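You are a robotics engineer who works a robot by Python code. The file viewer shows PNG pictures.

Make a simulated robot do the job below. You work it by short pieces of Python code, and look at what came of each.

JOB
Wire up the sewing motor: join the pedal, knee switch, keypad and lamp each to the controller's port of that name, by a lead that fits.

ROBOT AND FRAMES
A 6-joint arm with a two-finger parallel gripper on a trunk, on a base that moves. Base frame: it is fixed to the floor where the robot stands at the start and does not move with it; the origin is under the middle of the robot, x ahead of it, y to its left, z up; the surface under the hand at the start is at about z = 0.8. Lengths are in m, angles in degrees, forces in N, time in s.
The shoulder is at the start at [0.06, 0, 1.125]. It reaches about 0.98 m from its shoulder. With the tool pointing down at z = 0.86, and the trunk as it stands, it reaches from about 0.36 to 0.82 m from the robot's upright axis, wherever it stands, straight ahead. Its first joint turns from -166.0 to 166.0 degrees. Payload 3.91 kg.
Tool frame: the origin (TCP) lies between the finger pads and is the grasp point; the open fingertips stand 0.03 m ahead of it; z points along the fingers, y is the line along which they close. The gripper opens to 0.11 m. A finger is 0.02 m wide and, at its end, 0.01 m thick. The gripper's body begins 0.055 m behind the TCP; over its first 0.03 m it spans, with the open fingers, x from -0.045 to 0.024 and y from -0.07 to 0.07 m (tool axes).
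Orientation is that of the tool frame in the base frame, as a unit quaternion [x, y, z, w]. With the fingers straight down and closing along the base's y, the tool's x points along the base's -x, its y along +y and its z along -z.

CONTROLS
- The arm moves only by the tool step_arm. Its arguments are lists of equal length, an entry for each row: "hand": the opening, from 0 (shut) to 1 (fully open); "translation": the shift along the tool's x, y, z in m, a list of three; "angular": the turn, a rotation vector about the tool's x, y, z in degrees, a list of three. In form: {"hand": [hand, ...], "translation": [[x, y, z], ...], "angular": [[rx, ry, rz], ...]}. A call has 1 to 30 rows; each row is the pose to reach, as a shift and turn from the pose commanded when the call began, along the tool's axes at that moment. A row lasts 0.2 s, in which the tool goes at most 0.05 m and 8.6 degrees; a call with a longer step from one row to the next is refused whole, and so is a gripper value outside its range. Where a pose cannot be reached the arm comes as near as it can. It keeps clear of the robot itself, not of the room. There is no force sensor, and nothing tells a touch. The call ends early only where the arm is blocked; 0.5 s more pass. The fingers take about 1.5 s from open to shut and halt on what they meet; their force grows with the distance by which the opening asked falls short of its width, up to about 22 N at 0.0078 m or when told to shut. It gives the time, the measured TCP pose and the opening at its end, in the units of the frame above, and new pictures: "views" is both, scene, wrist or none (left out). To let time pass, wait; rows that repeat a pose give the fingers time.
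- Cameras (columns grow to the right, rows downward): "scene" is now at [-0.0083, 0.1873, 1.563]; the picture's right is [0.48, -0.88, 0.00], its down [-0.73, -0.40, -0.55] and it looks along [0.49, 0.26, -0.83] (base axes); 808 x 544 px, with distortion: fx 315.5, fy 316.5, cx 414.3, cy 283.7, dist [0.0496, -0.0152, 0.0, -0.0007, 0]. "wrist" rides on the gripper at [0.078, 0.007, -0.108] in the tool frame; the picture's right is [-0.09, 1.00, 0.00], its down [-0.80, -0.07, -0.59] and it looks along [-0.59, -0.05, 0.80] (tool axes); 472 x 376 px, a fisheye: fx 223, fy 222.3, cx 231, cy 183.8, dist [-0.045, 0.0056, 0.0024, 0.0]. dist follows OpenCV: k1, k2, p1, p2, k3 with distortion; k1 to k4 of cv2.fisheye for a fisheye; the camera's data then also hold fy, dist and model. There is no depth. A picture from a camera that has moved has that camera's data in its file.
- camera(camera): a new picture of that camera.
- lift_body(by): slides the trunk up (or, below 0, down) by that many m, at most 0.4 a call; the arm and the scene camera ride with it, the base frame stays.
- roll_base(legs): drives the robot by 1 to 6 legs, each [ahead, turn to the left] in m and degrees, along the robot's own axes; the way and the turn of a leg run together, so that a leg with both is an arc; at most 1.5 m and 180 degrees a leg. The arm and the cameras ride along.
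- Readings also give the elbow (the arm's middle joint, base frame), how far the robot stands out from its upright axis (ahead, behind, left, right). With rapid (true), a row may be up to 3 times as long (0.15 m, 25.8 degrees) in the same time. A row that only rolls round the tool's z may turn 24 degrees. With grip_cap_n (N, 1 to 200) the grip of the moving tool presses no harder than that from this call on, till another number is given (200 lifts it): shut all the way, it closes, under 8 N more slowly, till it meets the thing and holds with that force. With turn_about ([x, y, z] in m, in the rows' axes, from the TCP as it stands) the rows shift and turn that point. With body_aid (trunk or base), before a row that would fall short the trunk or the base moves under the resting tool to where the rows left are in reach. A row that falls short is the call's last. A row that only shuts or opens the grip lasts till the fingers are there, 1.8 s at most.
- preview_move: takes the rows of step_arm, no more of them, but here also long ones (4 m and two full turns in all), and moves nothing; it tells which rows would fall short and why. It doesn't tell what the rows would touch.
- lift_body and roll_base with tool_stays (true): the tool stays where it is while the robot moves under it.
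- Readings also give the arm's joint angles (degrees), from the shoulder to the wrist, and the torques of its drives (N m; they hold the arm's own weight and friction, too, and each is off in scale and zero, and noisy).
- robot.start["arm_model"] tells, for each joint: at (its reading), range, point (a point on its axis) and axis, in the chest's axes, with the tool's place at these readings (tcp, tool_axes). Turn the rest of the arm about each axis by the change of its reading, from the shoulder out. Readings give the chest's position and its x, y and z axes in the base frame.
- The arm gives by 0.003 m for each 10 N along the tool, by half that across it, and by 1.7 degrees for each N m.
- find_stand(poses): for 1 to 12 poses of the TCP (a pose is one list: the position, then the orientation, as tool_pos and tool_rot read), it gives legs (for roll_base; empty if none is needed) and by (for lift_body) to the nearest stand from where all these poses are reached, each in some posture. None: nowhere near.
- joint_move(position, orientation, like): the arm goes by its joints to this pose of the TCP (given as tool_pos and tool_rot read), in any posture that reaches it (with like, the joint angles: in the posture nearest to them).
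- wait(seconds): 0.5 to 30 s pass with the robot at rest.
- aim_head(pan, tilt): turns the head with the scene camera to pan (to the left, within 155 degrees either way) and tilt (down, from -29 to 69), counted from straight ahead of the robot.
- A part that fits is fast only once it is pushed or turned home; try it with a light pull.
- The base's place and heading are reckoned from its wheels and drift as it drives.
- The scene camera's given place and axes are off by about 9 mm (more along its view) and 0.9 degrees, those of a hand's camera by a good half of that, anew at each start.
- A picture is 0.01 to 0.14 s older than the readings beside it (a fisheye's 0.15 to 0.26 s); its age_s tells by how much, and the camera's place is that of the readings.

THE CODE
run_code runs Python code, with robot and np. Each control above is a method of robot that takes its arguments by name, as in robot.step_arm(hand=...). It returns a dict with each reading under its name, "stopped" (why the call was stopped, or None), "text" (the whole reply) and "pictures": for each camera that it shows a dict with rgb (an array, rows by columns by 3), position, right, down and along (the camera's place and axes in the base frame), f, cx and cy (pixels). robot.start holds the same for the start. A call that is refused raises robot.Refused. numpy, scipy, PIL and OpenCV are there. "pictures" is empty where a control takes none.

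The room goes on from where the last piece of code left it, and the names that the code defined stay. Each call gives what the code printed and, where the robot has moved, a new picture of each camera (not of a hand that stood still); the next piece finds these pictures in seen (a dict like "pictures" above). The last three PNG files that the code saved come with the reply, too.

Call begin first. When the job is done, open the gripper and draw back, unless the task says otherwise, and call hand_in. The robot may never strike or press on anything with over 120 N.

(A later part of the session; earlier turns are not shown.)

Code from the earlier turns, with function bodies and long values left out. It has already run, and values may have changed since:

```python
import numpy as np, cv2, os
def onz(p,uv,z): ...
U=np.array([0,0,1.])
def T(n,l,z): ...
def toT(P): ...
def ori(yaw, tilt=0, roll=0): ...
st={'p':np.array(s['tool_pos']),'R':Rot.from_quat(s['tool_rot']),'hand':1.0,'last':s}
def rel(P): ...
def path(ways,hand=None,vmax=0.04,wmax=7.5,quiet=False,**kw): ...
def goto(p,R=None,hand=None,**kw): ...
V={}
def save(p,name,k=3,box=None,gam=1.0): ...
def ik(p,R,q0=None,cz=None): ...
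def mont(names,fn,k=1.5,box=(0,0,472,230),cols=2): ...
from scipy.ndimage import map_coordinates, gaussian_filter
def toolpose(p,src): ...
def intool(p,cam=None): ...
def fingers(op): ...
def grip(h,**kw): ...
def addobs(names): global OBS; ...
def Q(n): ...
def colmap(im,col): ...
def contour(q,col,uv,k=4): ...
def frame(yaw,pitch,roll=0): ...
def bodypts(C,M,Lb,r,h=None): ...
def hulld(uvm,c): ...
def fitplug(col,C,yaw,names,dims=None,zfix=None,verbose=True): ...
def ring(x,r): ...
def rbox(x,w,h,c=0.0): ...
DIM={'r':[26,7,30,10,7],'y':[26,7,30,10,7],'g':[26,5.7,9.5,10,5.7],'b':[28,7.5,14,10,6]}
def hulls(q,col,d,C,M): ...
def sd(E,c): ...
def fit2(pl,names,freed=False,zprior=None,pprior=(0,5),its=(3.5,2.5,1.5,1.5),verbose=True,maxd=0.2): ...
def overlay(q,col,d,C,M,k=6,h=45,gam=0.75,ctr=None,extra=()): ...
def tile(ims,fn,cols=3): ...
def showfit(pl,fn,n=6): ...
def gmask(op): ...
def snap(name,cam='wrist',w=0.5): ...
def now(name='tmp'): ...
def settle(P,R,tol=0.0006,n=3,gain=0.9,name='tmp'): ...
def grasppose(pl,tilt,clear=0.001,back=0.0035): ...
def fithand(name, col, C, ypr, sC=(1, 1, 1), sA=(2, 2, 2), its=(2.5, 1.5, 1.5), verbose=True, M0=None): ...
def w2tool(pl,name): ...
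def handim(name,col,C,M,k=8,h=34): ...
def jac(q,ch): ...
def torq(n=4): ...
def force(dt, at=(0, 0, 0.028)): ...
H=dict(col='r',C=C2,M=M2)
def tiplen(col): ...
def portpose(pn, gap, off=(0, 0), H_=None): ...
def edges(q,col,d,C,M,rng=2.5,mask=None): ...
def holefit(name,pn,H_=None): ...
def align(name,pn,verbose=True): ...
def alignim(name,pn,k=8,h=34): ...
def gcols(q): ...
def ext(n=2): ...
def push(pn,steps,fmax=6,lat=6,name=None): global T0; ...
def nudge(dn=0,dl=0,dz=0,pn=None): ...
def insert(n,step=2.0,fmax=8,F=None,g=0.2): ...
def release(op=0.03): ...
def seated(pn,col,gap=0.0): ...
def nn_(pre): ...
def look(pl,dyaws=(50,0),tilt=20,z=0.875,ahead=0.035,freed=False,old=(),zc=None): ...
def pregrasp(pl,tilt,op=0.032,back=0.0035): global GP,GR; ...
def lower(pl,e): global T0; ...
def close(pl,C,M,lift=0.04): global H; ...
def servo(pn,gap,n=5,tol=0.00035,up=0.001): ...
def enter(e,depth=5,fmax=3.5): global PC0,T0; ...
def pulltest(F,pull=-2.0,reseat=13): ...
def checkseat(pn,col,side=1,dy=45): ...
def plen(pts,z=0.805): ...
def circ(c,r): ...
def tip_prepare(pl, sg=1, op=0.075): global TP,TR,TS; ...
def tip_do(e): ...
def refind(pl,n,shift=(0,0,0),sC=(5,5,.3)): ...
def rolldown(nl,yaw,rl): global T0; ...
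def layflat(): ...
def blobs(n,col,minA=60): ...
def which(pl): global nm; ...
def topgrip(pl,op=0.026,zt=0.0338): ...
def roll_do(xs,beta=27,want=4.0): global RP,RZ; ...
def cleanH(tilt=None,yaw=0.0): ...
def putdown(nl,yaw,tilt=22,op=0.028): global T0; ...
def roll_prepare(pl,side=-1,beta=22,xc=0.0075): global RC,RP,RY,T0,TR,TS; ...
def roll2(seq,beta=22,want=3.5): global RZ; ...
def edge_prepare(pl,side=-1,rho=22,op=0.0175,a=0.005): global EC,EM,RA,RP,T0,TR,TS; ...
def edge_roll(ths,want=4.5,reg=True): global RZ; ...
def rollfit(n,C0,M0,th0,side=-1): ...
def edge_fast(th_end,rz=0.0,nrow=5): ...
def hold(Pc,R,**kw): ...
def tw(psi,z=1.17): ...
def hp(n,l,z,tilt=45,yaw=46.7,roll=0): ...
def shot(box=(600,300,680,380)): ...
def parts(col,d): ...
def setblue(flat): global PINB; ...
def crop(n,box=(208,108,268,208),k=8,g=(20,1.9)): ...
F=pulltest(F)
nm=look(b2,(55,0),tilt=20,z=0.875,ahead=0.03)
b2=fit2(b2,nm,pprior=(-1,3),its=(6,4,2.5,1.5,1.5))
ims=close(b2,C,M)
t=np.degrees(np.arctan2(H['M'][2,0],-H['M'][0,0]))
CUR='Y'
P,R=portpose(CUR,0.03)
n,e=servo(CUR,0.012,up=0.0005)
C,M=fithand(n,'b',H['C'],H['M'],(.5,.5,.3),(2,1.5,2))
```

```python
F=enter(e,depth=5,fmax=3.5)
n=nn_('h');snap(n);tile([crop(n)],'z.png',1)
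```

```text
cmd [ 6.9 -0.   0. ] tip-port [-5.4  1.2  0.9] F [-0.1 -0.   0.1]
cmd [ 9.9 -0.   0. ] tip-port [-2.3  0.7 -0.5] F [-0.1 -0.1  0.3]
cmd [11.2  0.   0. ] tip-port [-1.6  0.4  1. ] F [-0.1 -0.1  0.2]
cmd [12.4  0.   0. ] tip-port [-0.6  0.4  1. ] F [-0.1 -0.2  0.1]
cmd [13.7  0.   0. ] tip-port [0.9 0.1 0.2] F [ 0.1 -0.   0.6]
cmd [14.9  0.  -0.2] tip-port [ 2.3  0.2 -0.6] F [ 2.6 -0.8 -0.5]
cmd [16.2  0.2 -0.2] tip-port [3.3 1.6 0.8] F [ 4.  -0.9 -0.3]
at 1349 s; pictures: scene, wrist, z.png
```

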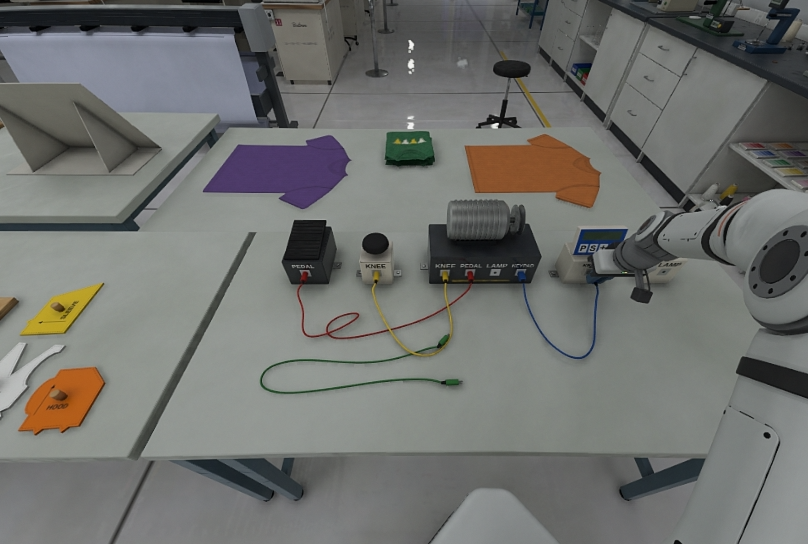

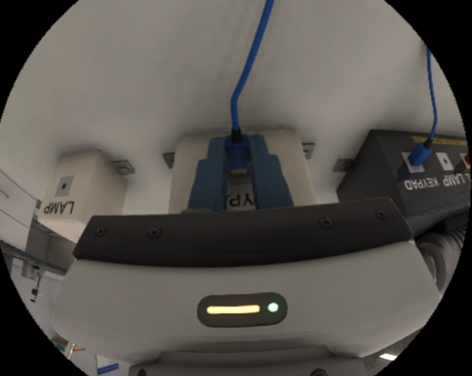

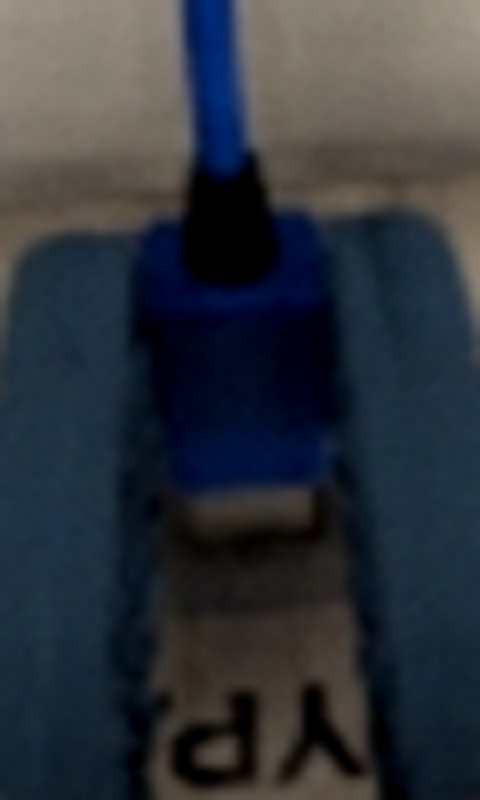

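```python
F=insert(7,1.0,13.5,F)
if F[0]<13.5: F=insert(10,1.0,18,F)
n3=nn_('h');snap(n3);tile([crop(n),crop(n3)],'z.png',2)
```

```text
cmd [17.2  0.4 -0.2] tip-port [ 4.1  0.6 -0.2] F [ 3.3 -0.9 -0.1]
cmd [18.2  0.6 -0.2] tip-port [6.4 1.7 0.6] F [3.6 0.7 0.1]
cmd [19.2  0.4 -0.2] tip-port [6.2 1.4 0.4] F [ 5.2 -0.7 -0.1]
cmd [20.2  0.6 -0.2] tip-port [6.3 1.4 0.4] F [ 5.2 -0.7 -0.2]
cmd [21.2  0.7 -0.2] tip-port [6.4 1.4 0.4] F [ 5.9 -0.9 -0.1]
cmd [22.2  0.9 -0.2] tip-port [ 6.4  0.3 -0. ] F [ 7.5  1.2 -0.2]
cmd [23.2  0.6 -0.2] tip-port [7.6 0.6 0.6] F [ 9.6 -0.7 -0.4]
cmd [24.2  0.8 -0.2] tip-port [7.9 0.2 0.6] F [10.8  1.  -0.5]
cmd [25.2  0.6 -0.1] tip-port [8.9 0.  0.1] F [ 9.4 -0.8 -1.8]
cmd [26.2  0.7  0.3] tip-port [11.   0.1 -0.2] F [ 9.3  0.6 -0.3]
cmd [27.2  0.6  0.3] tip-port [11.5 -0.4  0.6] F [ 9.1 -0.9 -0.5]
cmd [28.2  0.8  0.3] tip-port [12.2  0.1  0.5] F [ 9.4  0.8 -0.7]
cmd [29.2  0.7  0.4] tip-port [12.2  0.3  0.5] F [10.7  1.  -0.9]
cmd [30.2  0.5  0.6] tip-port [12.6  0.3  1. ] F [13.1  0.9 -1.3]
cmd [31.2  0.3  0.9] tip-port [12.4  0.2  0.6] F [15.8  0.7 -1.6]
cmd [32.2  0.1  1.2] tip-port [12.6  0.2  0.1] F [18.4 -1.3 -0.1]
at 1373 s; pictures: scene, wrist, z.png
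```

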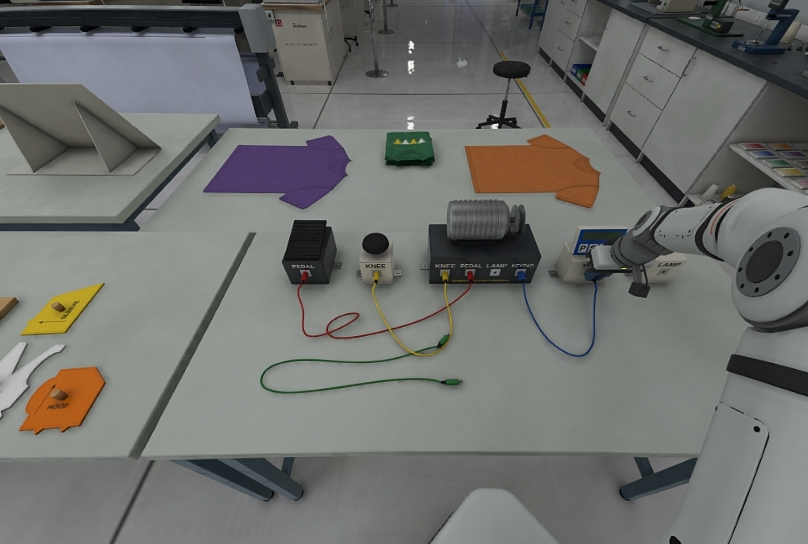

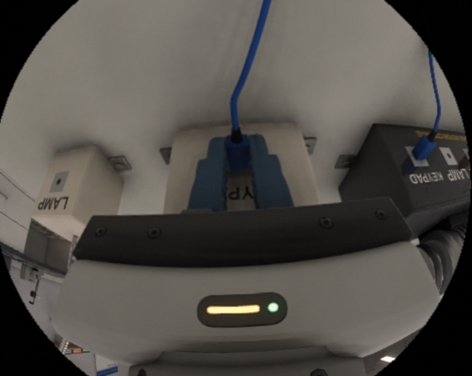

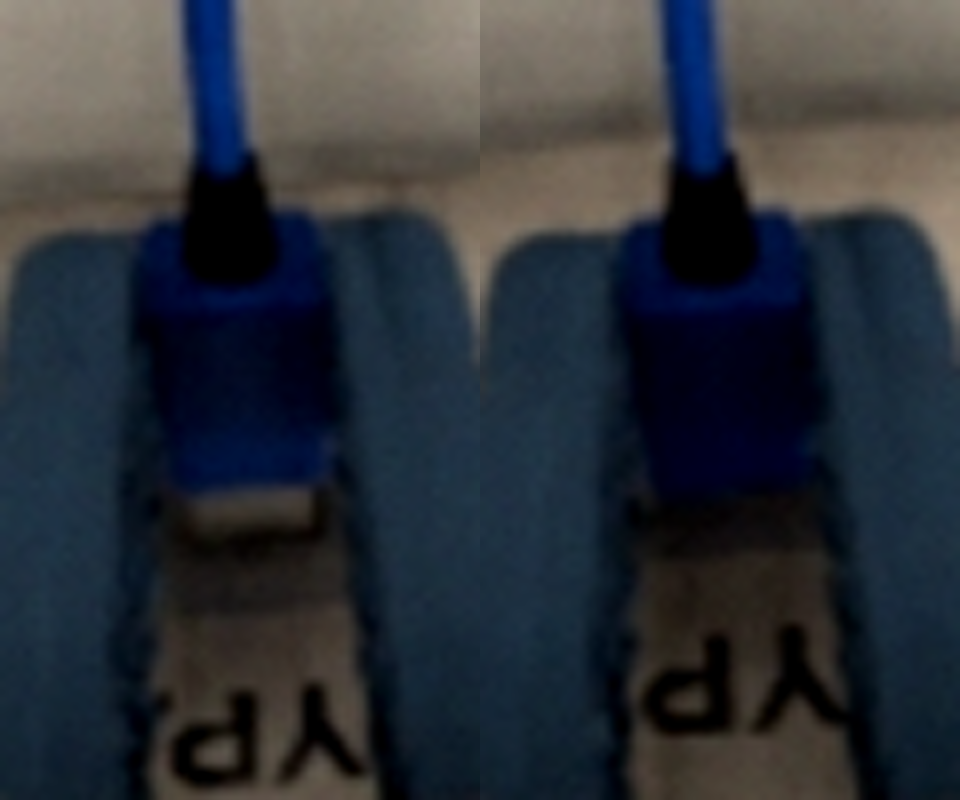

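```python
F=pulltest(F)
release()
tile(checkseat('Y','b',side=-1),'z.png',2)
```

```text
cmd [29.2  0.3  1.2] tip-port [13.2 -0.   0.3] F [13.3  0.7  0.4]
cmd [26.2  0.3  1.2] tip-port [12.7 -0.1  0.4] F [ 3.6 -0.9  1.5]
cmd [24.4  0.3  1. ] tip-port [12.1  0.7  0.5] F [-2.1 -0.8 -0.4]
cmd [27.4  0.3  1. ] tip-port [12.6  0.7  0.7] F [ 6.1 -0.3 -0.2]
cmd [29.7  0.3  1. ] tip-port [12.9 -0.1  0.5] F [11.9 -2.6 -0.9]
cmd [30.4  0.3  1. ] tip-port [12.9 -0.   0.5] F [11.9 -2.7 -0.9]
cmd [31.1  0.3  1. ] tip-port [11.7  0.2  0.6] F [14.5 -1.  -1. ]
cmd [27.1  0.3  1. ] tip-port [11.8  0.6  0.5] F [6.9 1.5 0.1]
t 1387.6 T [ 0.6479 -0.289   0.9211] err mm [-0.   0.6  1.2] rot [-0.01  0.07 -0.19] open 0.0301 J [-21.8, 33.8, 0.0, 90.6, 16.4, 35.5, -36.4] stop None
at 1390 s; pictures: scene, wrist, z.png
```

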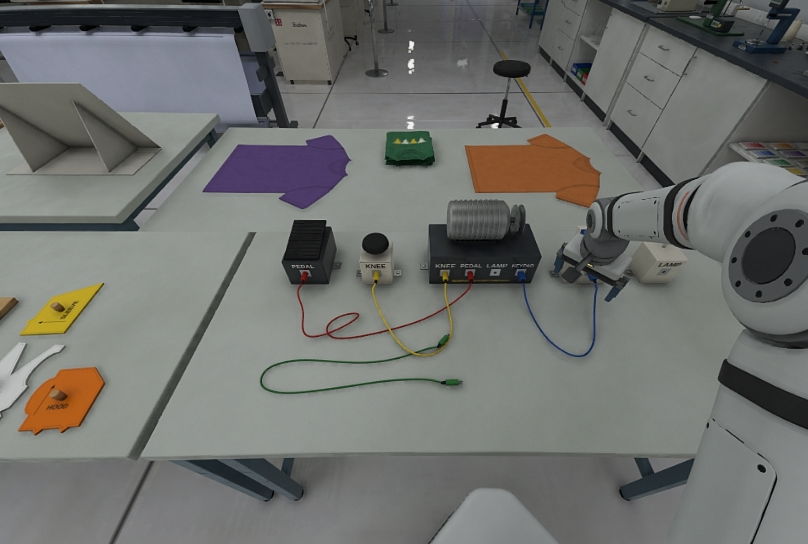

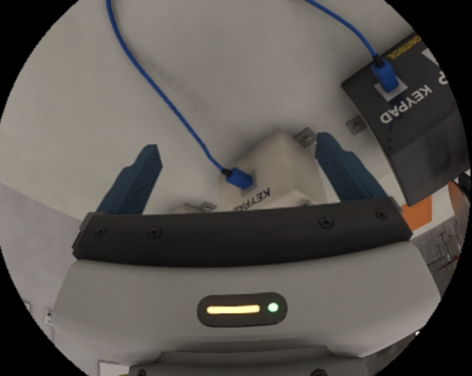

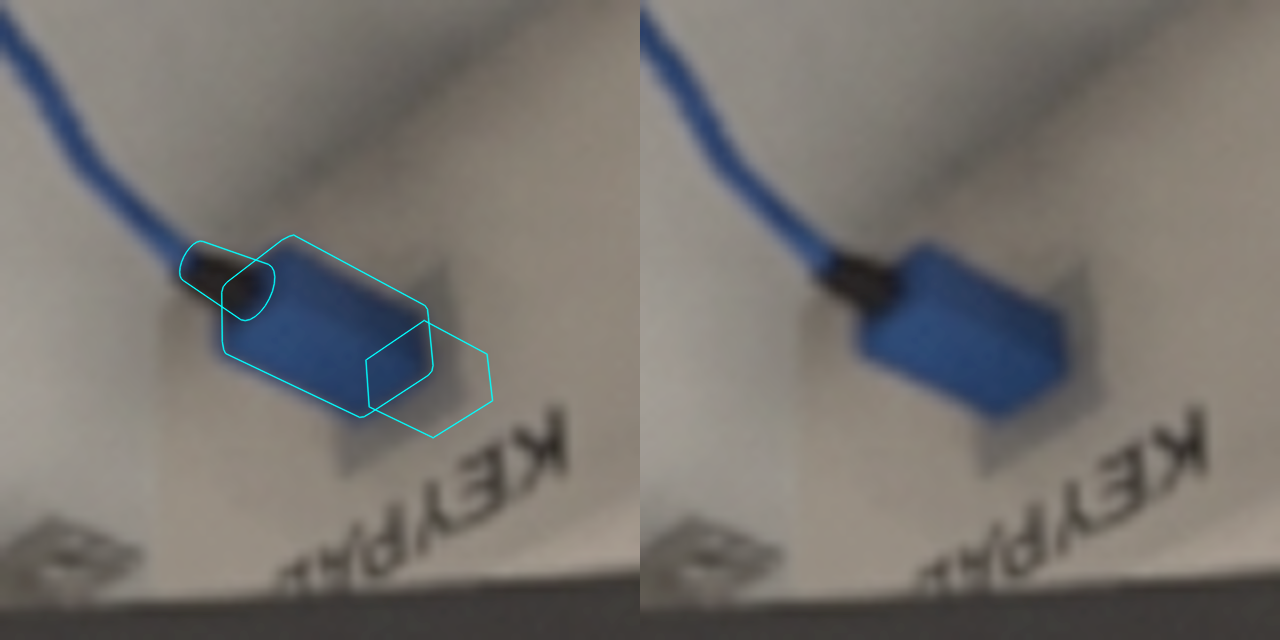

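```python
goto(T(0.56,-0.15,0.95),ori(20,10),quiet=True)
na=[]
for P,R in [(T(0.53,0.08,0.91),ori(0,5)),(T(0.47,0.07,0.90),ori(-40,5))]:
    goto(P,R,quiet=True);n=nn_('v');p=snap(n);na.append(n)
    print([toT(onz(Q(n),u,0.8085)[0]) for u in blobs(n,'g',40)])
mont(na,'z.png',k=2.5,box=(60,0,420,220),cols=2)
```

```text
[array([0.4303, 0.0772, 0.8085]), array([0.5273, 0.088 , 0.8085]), array([1.4555, 0.2147, 0.8085])]
[array([0.5272, 0.0867, 0.8085]), array([0.4294, 0.0759, 0.8085]), array([0.7484, 0.0584, 0.8085])]
at 1395 s; pictures: scene, wrist, z.png
```

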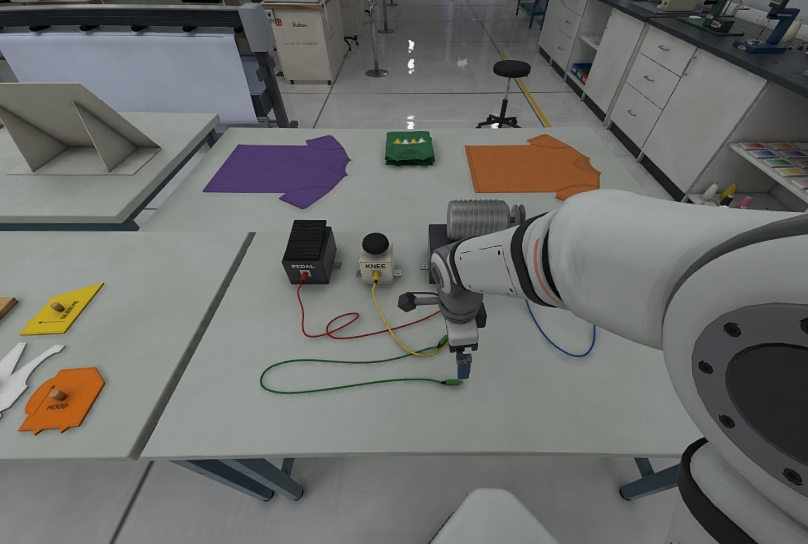

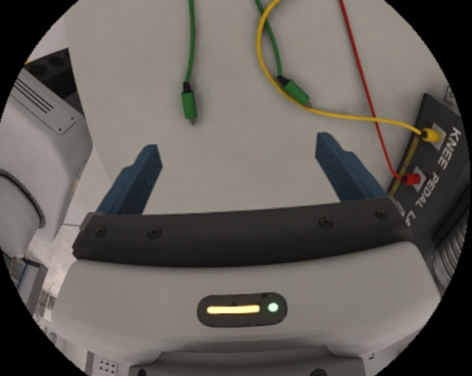

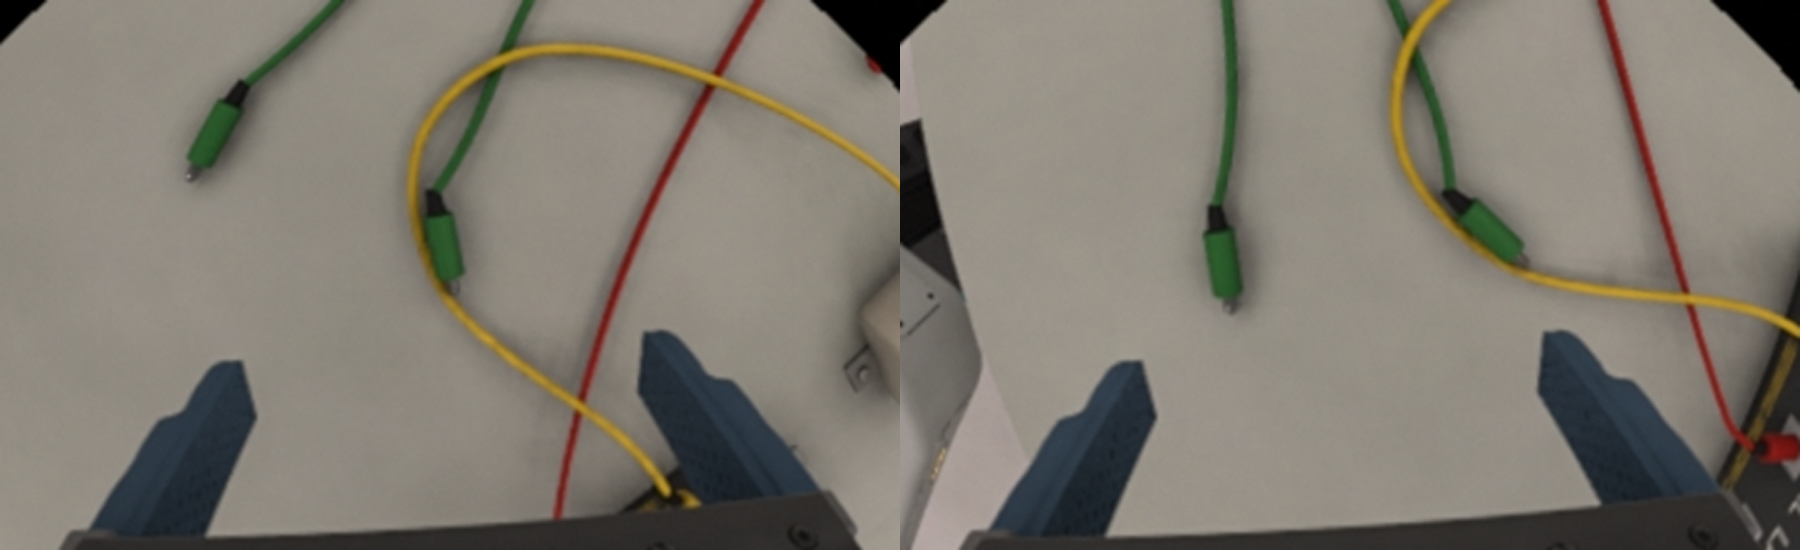

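```python
goto(T(0.475,0.21,0.90),ori(-43,0),quiet=True);n=nn_('v');p=snap(n)
def cablepts(n,col,z=0.805,thr=15):
    m=gaussian_filter(colmap(V[n]['rgb'],col),0.7)>thr;m&=V[n]['mask']==0
    m[205:]=0
    k,lab,stt,cen=cv2.connectedComponentsWithStats(m.astype(np.uint8));out=[]
    for i in range(1,k):
        if stt[i,4]<40: continue
        ys=np.unique(np.nonzero(lab==i)[0])[2:-2:8]
        uv=np.array([[np.nonzero(lab[y]==i)[0].mean(),y] for y in ys])
        if len(uv): out.append(np.array([toT(x) for x in onz(Q(n),uv,z)]))
    return out
for c in cablepts(n,'g'): print(c[:,:2].round(4).tolist())
```

```text
[[0.4178, 0.3327], [0.4189, 0.3238], [0.4199, 0.3151], [0.4209, 0.3066], [0.4219, 0.2982], [0.4237, 0.2898], [0.4245, 0.2817], [0.4263, 0.2734], [0.4271, 0.2654], [0.4288, 0.2573], [0.4296, 0.2493], [0.4308, 0.2411], [0.432, 0.233], [0.4327, 0.2247], [0.4339, 0.2164], [0.4346, 0.2079], [0.4353, 0.1992], [0.436, 0.1903], [0.4366, 0.1811], [0.4363, 0.1718], [0.4369, 0.162], [0.4365, 0.1518], [0.436, 0.1412], [0.4349, 0.1301], [0.4325, 0.1185], [0.4294, 0.1062]]
[[0.4777, 0.3212], [0.4771, 0.3131], [0.4769, 0.3052], [0.4762, 0.2974], [0.4756, 0.2897], [0.4754, 0.282], [0.4753, 0.2744], [0.4755, 0.2668], [0.4758, 0.2591], [0.4761, 0.2515], [0.4764, 0.2438], [0.637, 0.2427], [0.5793, 0.2281], [0.5421, 0.2183], [0.5293, 0.21], [0.5179, 0.2018], [0.5122, 0.1935], [0.5036, 0.1851], [0.5, 0.1762], [0.4973, 0.167], [0.4964, 0.1574], [0.497, 0.1472], [0.4983, 0.1365], [0.5004, 0.1251], [0.5034, 0.113], [0.5034, 0.1005]]
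[[0.239, 0.3226], [0.2376, 0.3118], [0.238, 0.3004], [0.237, 0.2894], [0.2367, 0.2782], [0.2371, 0.2666], [0.2372, 0.2551]]
[[0.7388, 0.2491], [0.7474, 0.2389]]
at 1397 s; pictures: scene, wrist
```

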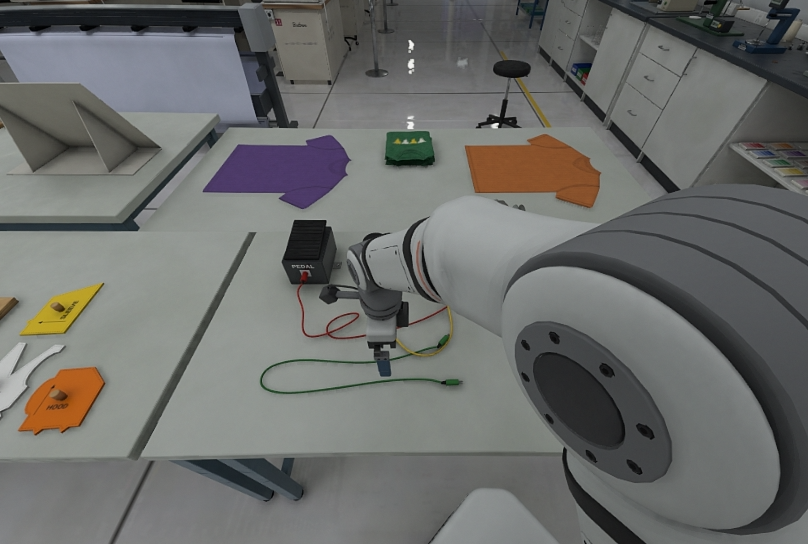

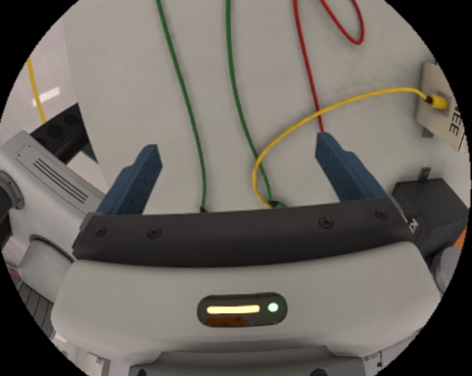

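```python
R=ori(-43.3,0);P=T(0.4765,0.245,0.85)
goto(P,R,hand=0.02/0.11,quiet=True);grip(0.02/0.11)
goto(T(0.4765,0.245,0.8345),vmax=0.006,quiet=True);T0=ext(3)
for i in range(10):
    goto(st['p']-U*0.0007,quiet=True);F=force(ext(2)-T0);print(st['p'][2].round(4),F.round(1))
    if F[2]<-1.2: break
goto(st['p']+U*0.0007,quiet=True);n=nn_('g');snap(n)
grip(0.007/0.11);grip(0.0);n2=nn_('g');p=snap(n2);print(p['open'])
goto(st['p']+U*0.015,vmax=0.005,quiet=True);n3=nn_('g');p=snap(n3);print(p['open'])
mont([n,n2,n3],'z.png',k=3,box=(160,40,320,210),cols=3)
```

```text
0.8338 [ 0.   0.  -0.1]
0.8331 [ 0.   0.  -0.1]
0.8324 [ 0.1 -0.1  0.1]
0.8317 [ 0.   0.  -0.2]
0.831 [-0. -0.  0.]
0.8303 [ 0.   0.1 -0.1]
0.8296 [-0.1  0.1 -1.3]
0.0032
0.0032
at 1417 s; pictures: scene, wrist, z.png
```

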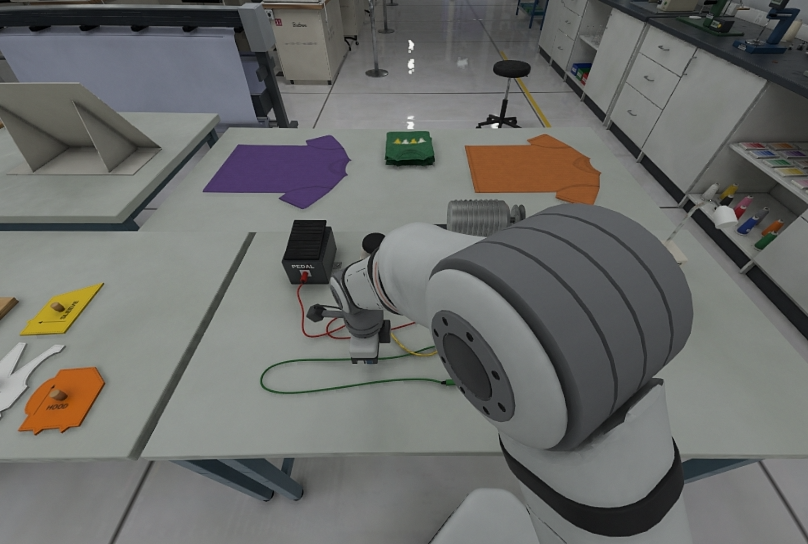

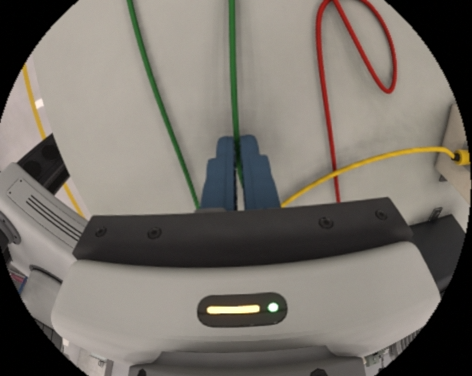

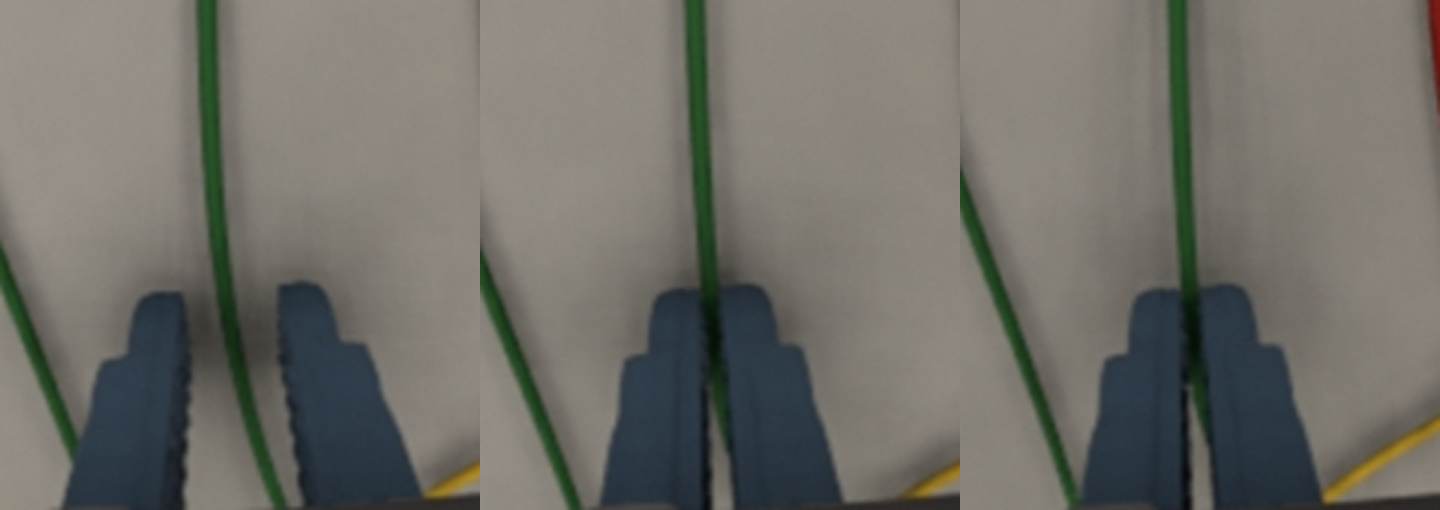

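```python
R=ori(-43.3,25);goto(T(0.4765,0.26,0.865),R,vmax=0.006,wmax=4,quiet=True);T0=ext(3);na=[]
for l,z in [(0.285,0.87),(0.31,0.875),(0.335,0.88),(0.36,0.88)]:
    goto(T(0.472,l,z),vmax=0.005,quiet=True);n=nn_('t');snap(n);na.append(n);F=force(ext(2)-T0);print(l,F.round(1))
    if np.linalg.norm(F[:2])>2.5: break
mont(na,'z.png',k=3,box=(130,60,430,215),cols=2)
```

```text
0.285 [-0.  0.  0.]
0.31 [-0.   0.  -0.1]
0.335 [-0.1  0.1 -0. ]
0.36 [-0.1 -0.  -0.1]
at 1432 s; pictures: scene, wrist, z.png
```

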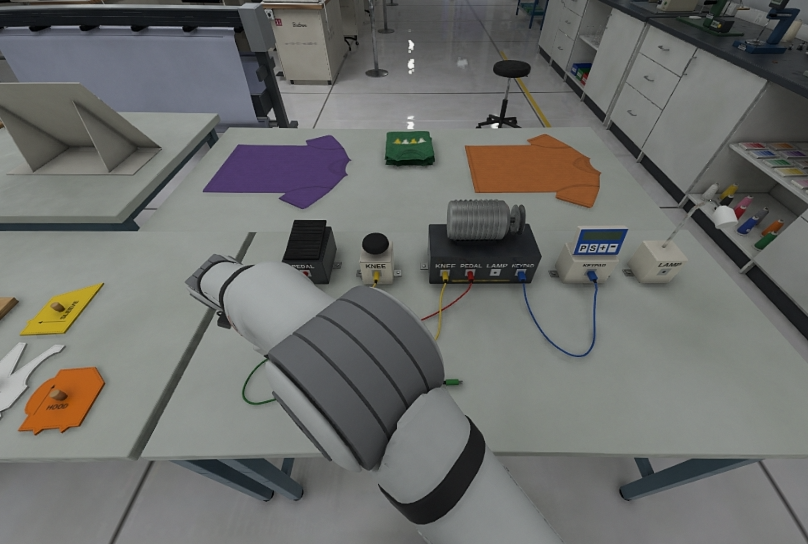

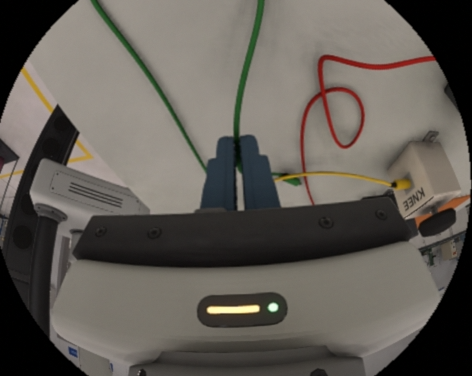

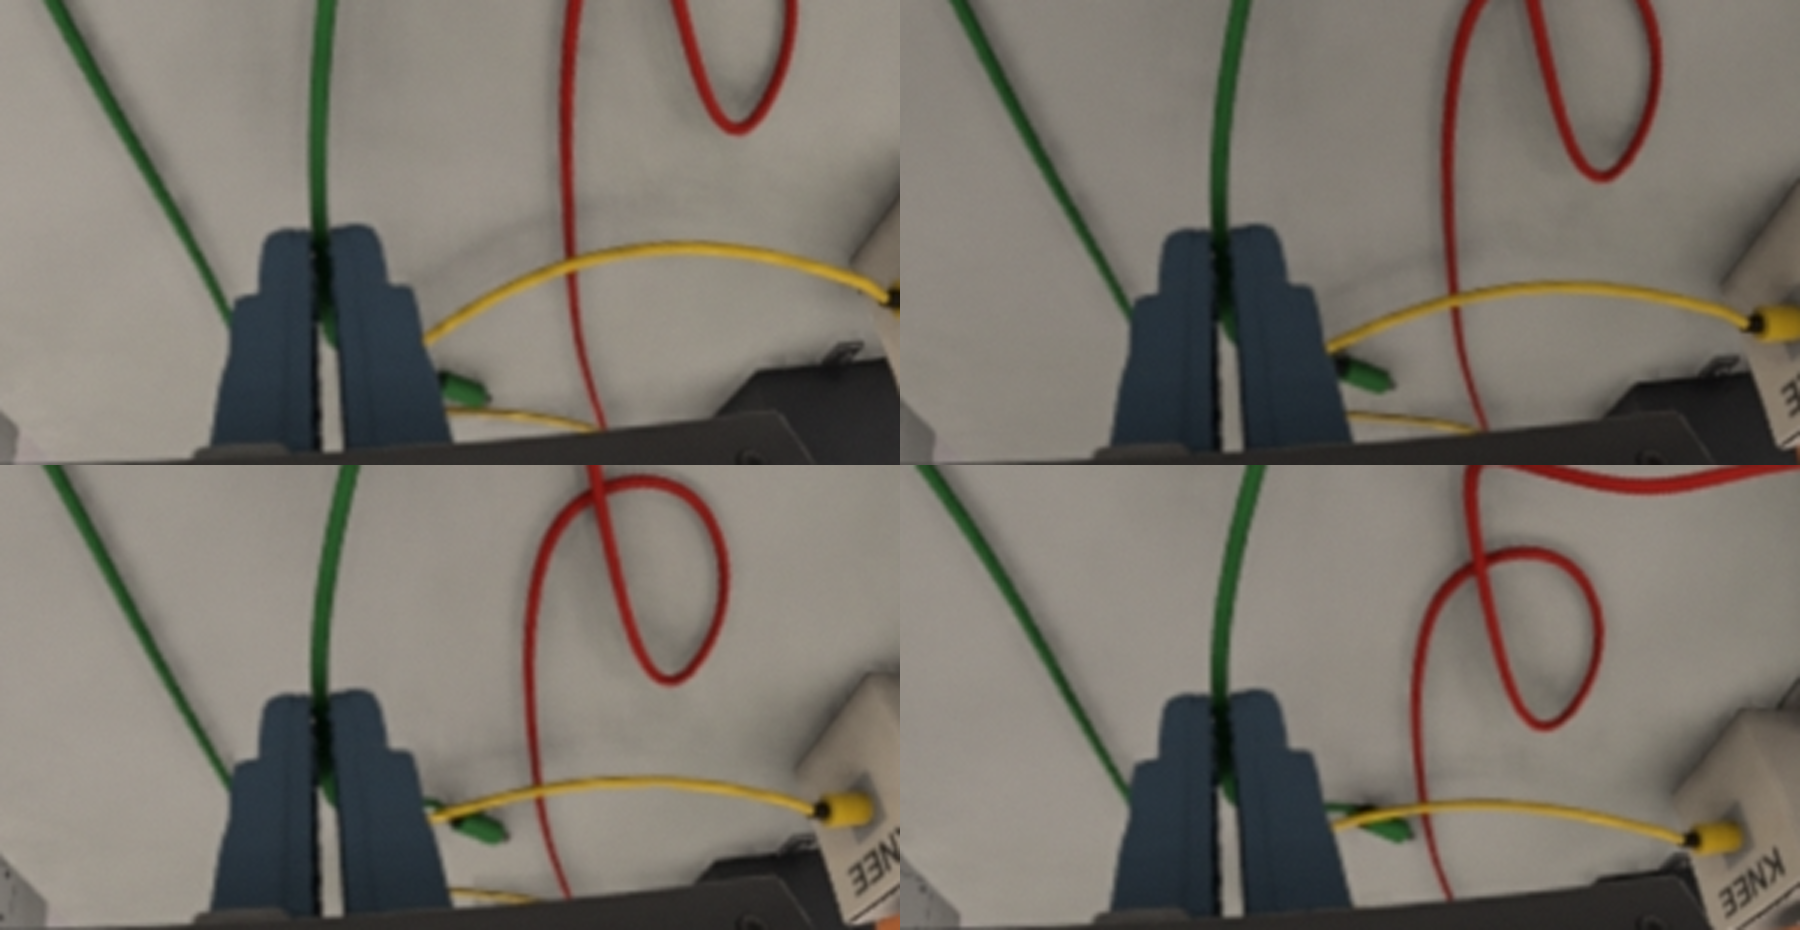

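```python
na=[]
for nn0,l,z in [(0.462,0.385,0.875),(0.45,0.41,0.87),(0.44,0.435,0.865),(0.43,0.455,0.86)]:
    goto(T(nn0,l,z),vmax=0.005,quiet=True);n=nn_('t');snap(n);na.append(n);F=force(ext(2)-T0);print(l,F.round(1))
    if np.linalg.norm(F[:2])>2.5: break
mont(na,'z.png',k=3,box=(130,60,430,215),cols=2)
```

```text
0.385 [-0.1 -0.1 -0.1]
0.41 [-0.1 -0.  -0. ]
0.435 [-0.1 -0.1 -0.2]
0.455 [-0.1  0.   0. ]
at 1445 s; pictures: scene, wrist, z.png
```

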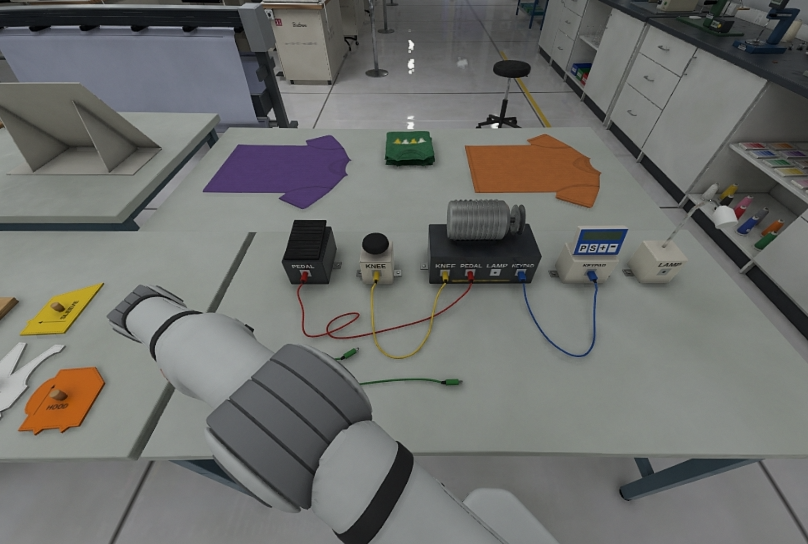

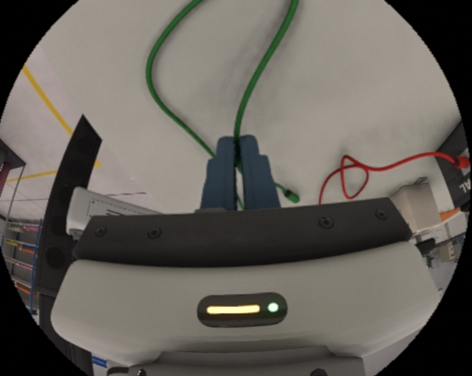

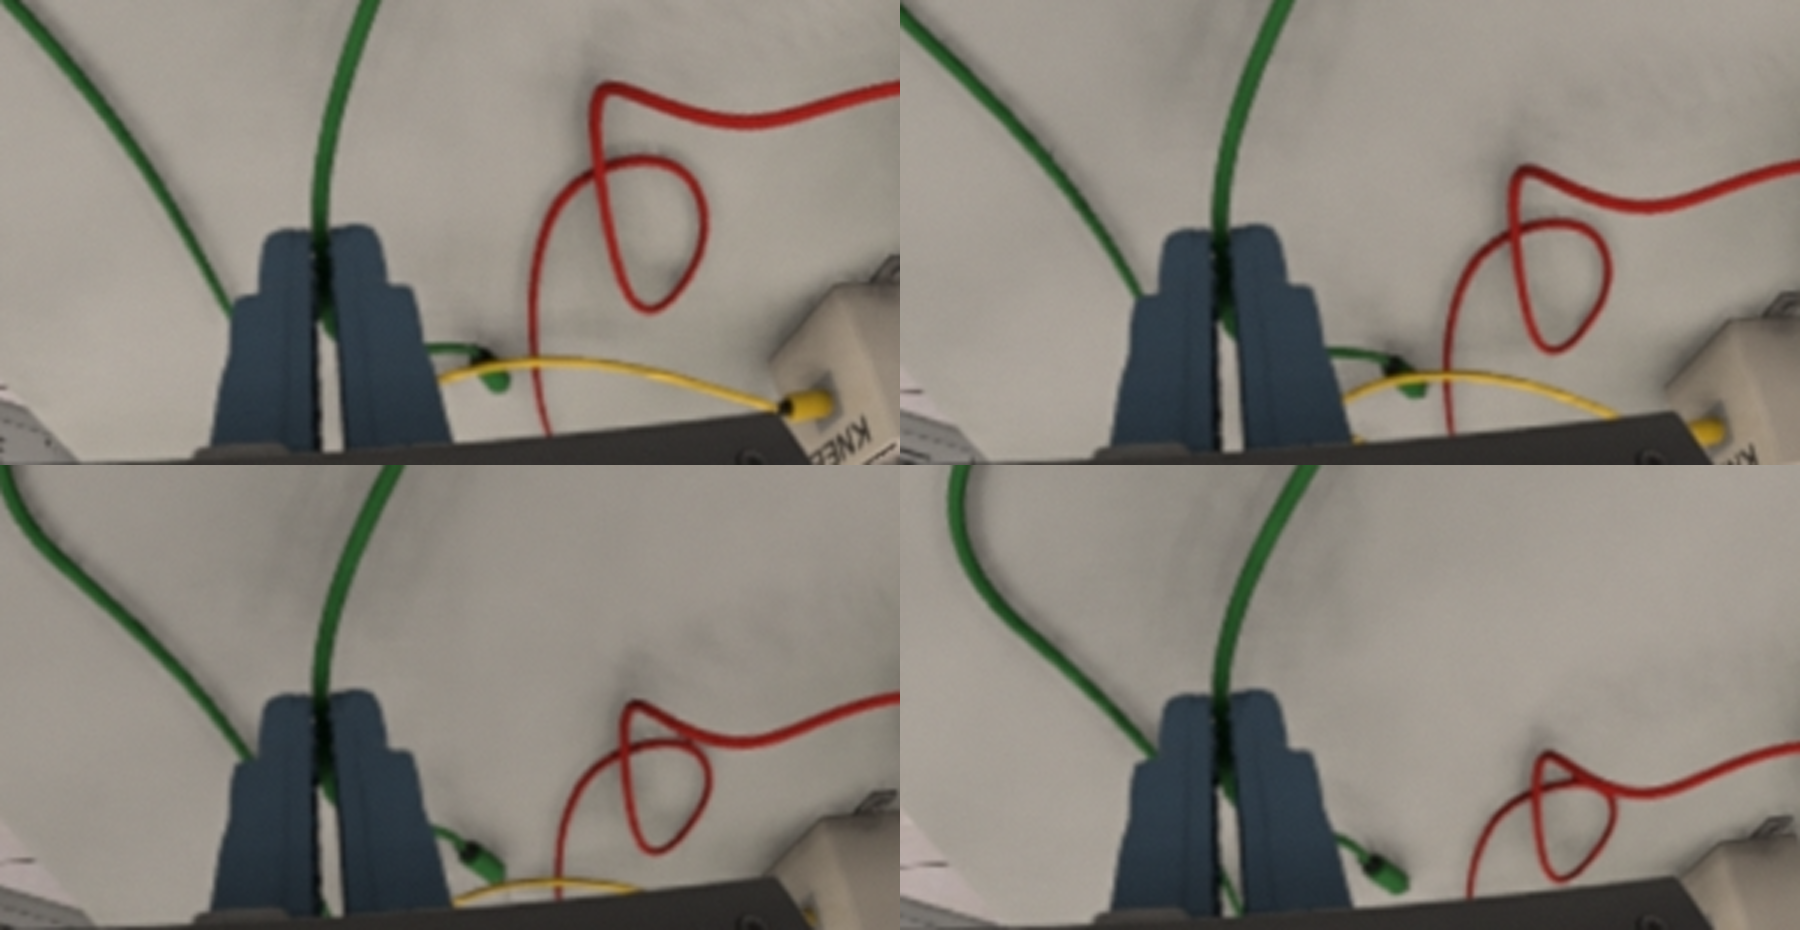

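```python
goto(T(0.445,0.44,0.837),vmax=0.006,quiet=True);grip(0.02/0.11);goto(st['p']+U*0.06,vmax=0.012,quiet=True)
goto(T(0.49,0.26,0.90),ori(-20,10),hand=1.0,quiet=True);grip(1.0);n=nn_('v');p=snap(n)
print([toT(onz(Q(n),u,0.8085)[0]) for u in blobs(n,'g',40)])
save(p,'z.png',4,(100,0,400,200))
```

```text
[array([0.459 , 0.2662, 0.8085]), array([0.7541, 0.229 , 0.8085]), array([1.4488, 0.1433, 0.8085])]
at 1450 s; pictures: scene, wrist, z.png
```

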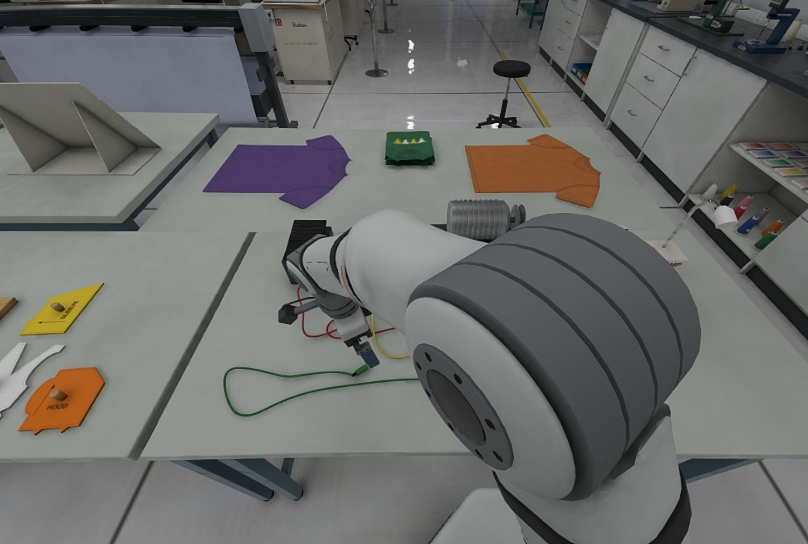

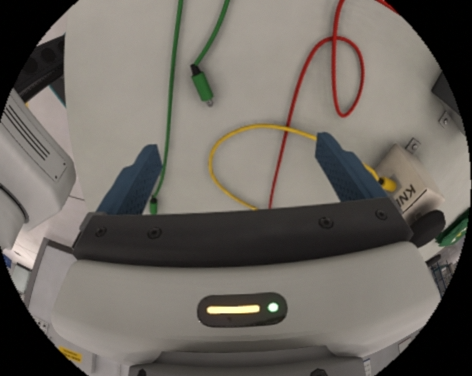

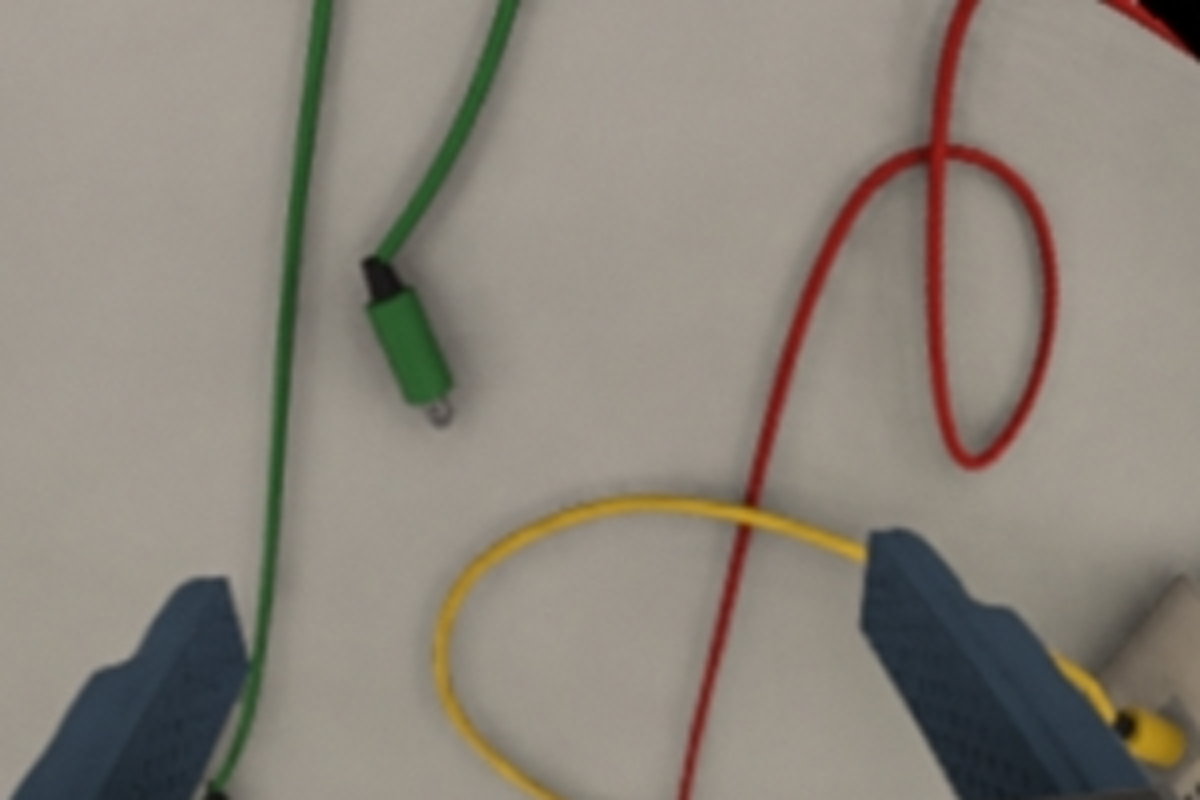

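```python
g1=dict(col='g',C=T(0.459,0.2662,0.8085),yaw=2.0,pitch=0,roll=0,dims=np.array(DIM['g'],float))
q=None
for dy in (-60,45,0):
    y=g1['yaw']+dy;P=g1['C']+frame(y,0)[:,0]*0.03;P[2]=0.875;q,e=ik(P,ori(y,20),q);print(q,e)
nm=look(g1,(-60,45,0),tilt=20,z=0.875,ahead=0.03)
g1=fit2(g1,nm,freed=True,pprior=(0,3),its=(6,4,2.5,1.5,1.5));showfit(g1,'z.png')
```

```text
[-86.  34.   0.  99. -13.  65. 151.] 0.0
[-86.  27.   0. 111. -26.  29.  61.] 0.0
[-88.  29.   0. 106. -28.  46. 106.] 0.0
g [0.4586 0.2672 0.8081] ypr [-7.2 -0.3  0. ] dims [25.53  5.85  9.24 10.06  5.7 ] rms 0.59 ['v_260', 'v_261', 'v_262'] shift 0.5
at 1458 s; pictures: scene, wrist, z.png
```

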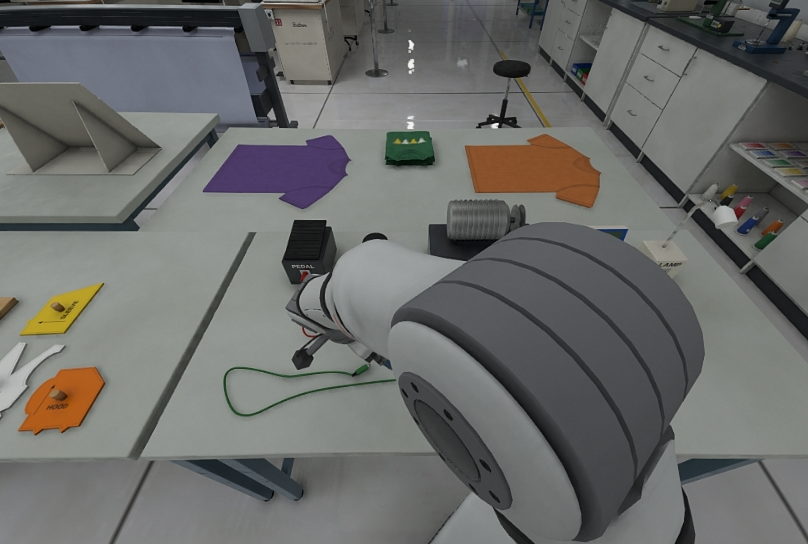

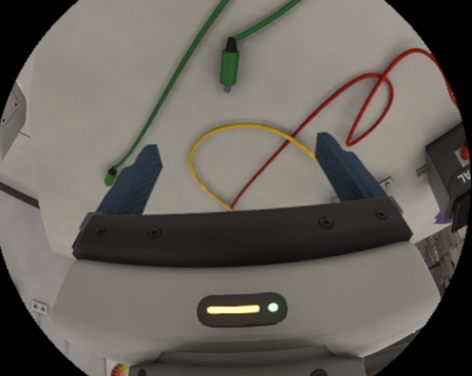

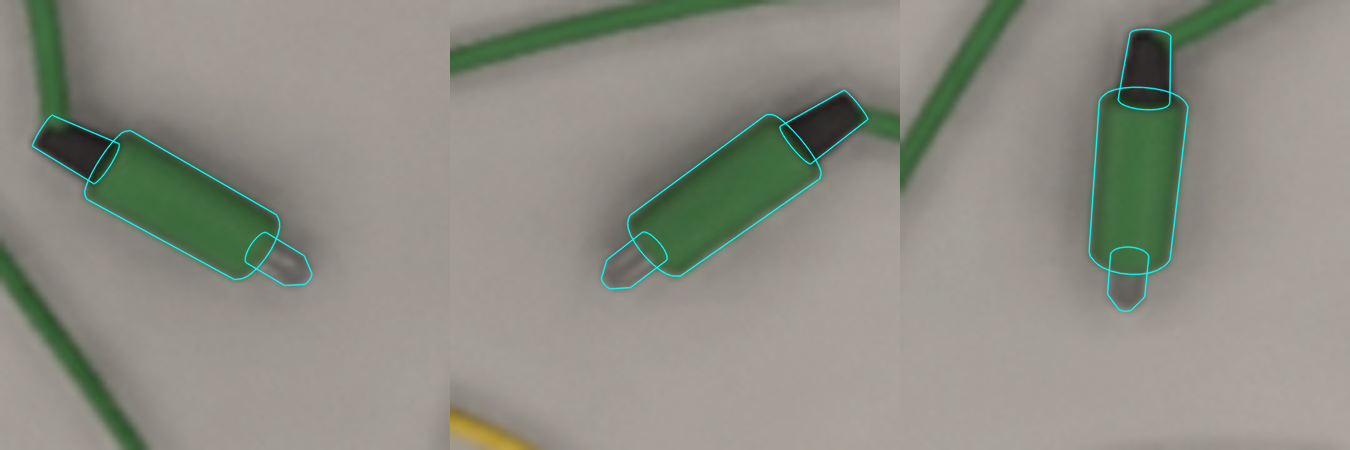

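```python
DIM['g']=[25.5,5.85,9.25,10.05,5.85];g1['dims']=np.array(DIM['g']);g1['pitch']=0
n,C,M,e=pregrasp(g1,22,op=0.024)
n,C,M=lower(g1,e)
tile([handim(n,'g',C,M,8)],'z.png',1)
```

```text
predicted [ 3.8 -1.1 41.4]
inhand g_263 C [ 4.9 -2.  42.5] axis yaw 0.4 tilt 22.4 delta [-0.57 -0.93 -1.4   0.23  0.06  0.  ] n [58, 14, 6] rms 0.72
correction [-1.6 -1.3 -1.6]
  z 0.832 [-0.1  0.   0. ]
  z 0.8313 [-0.  0.  0.]
  z 0.8306 [-0.  0. -0.]
  z 0.8299 [-0.3  0.5 -2.4]
predicted [-1.8  0.8 26.3]
inhand g_264 C [-1.3 -0.1 27.8] axis yaw 0.2 tilt 22.4 delta [ 0.18 -0.9  -1.58  0.1   0.04  0.  ] n [60, 13, 3] rms 0.83
at 1470 s; pictures: scene, wrist, z.png
```

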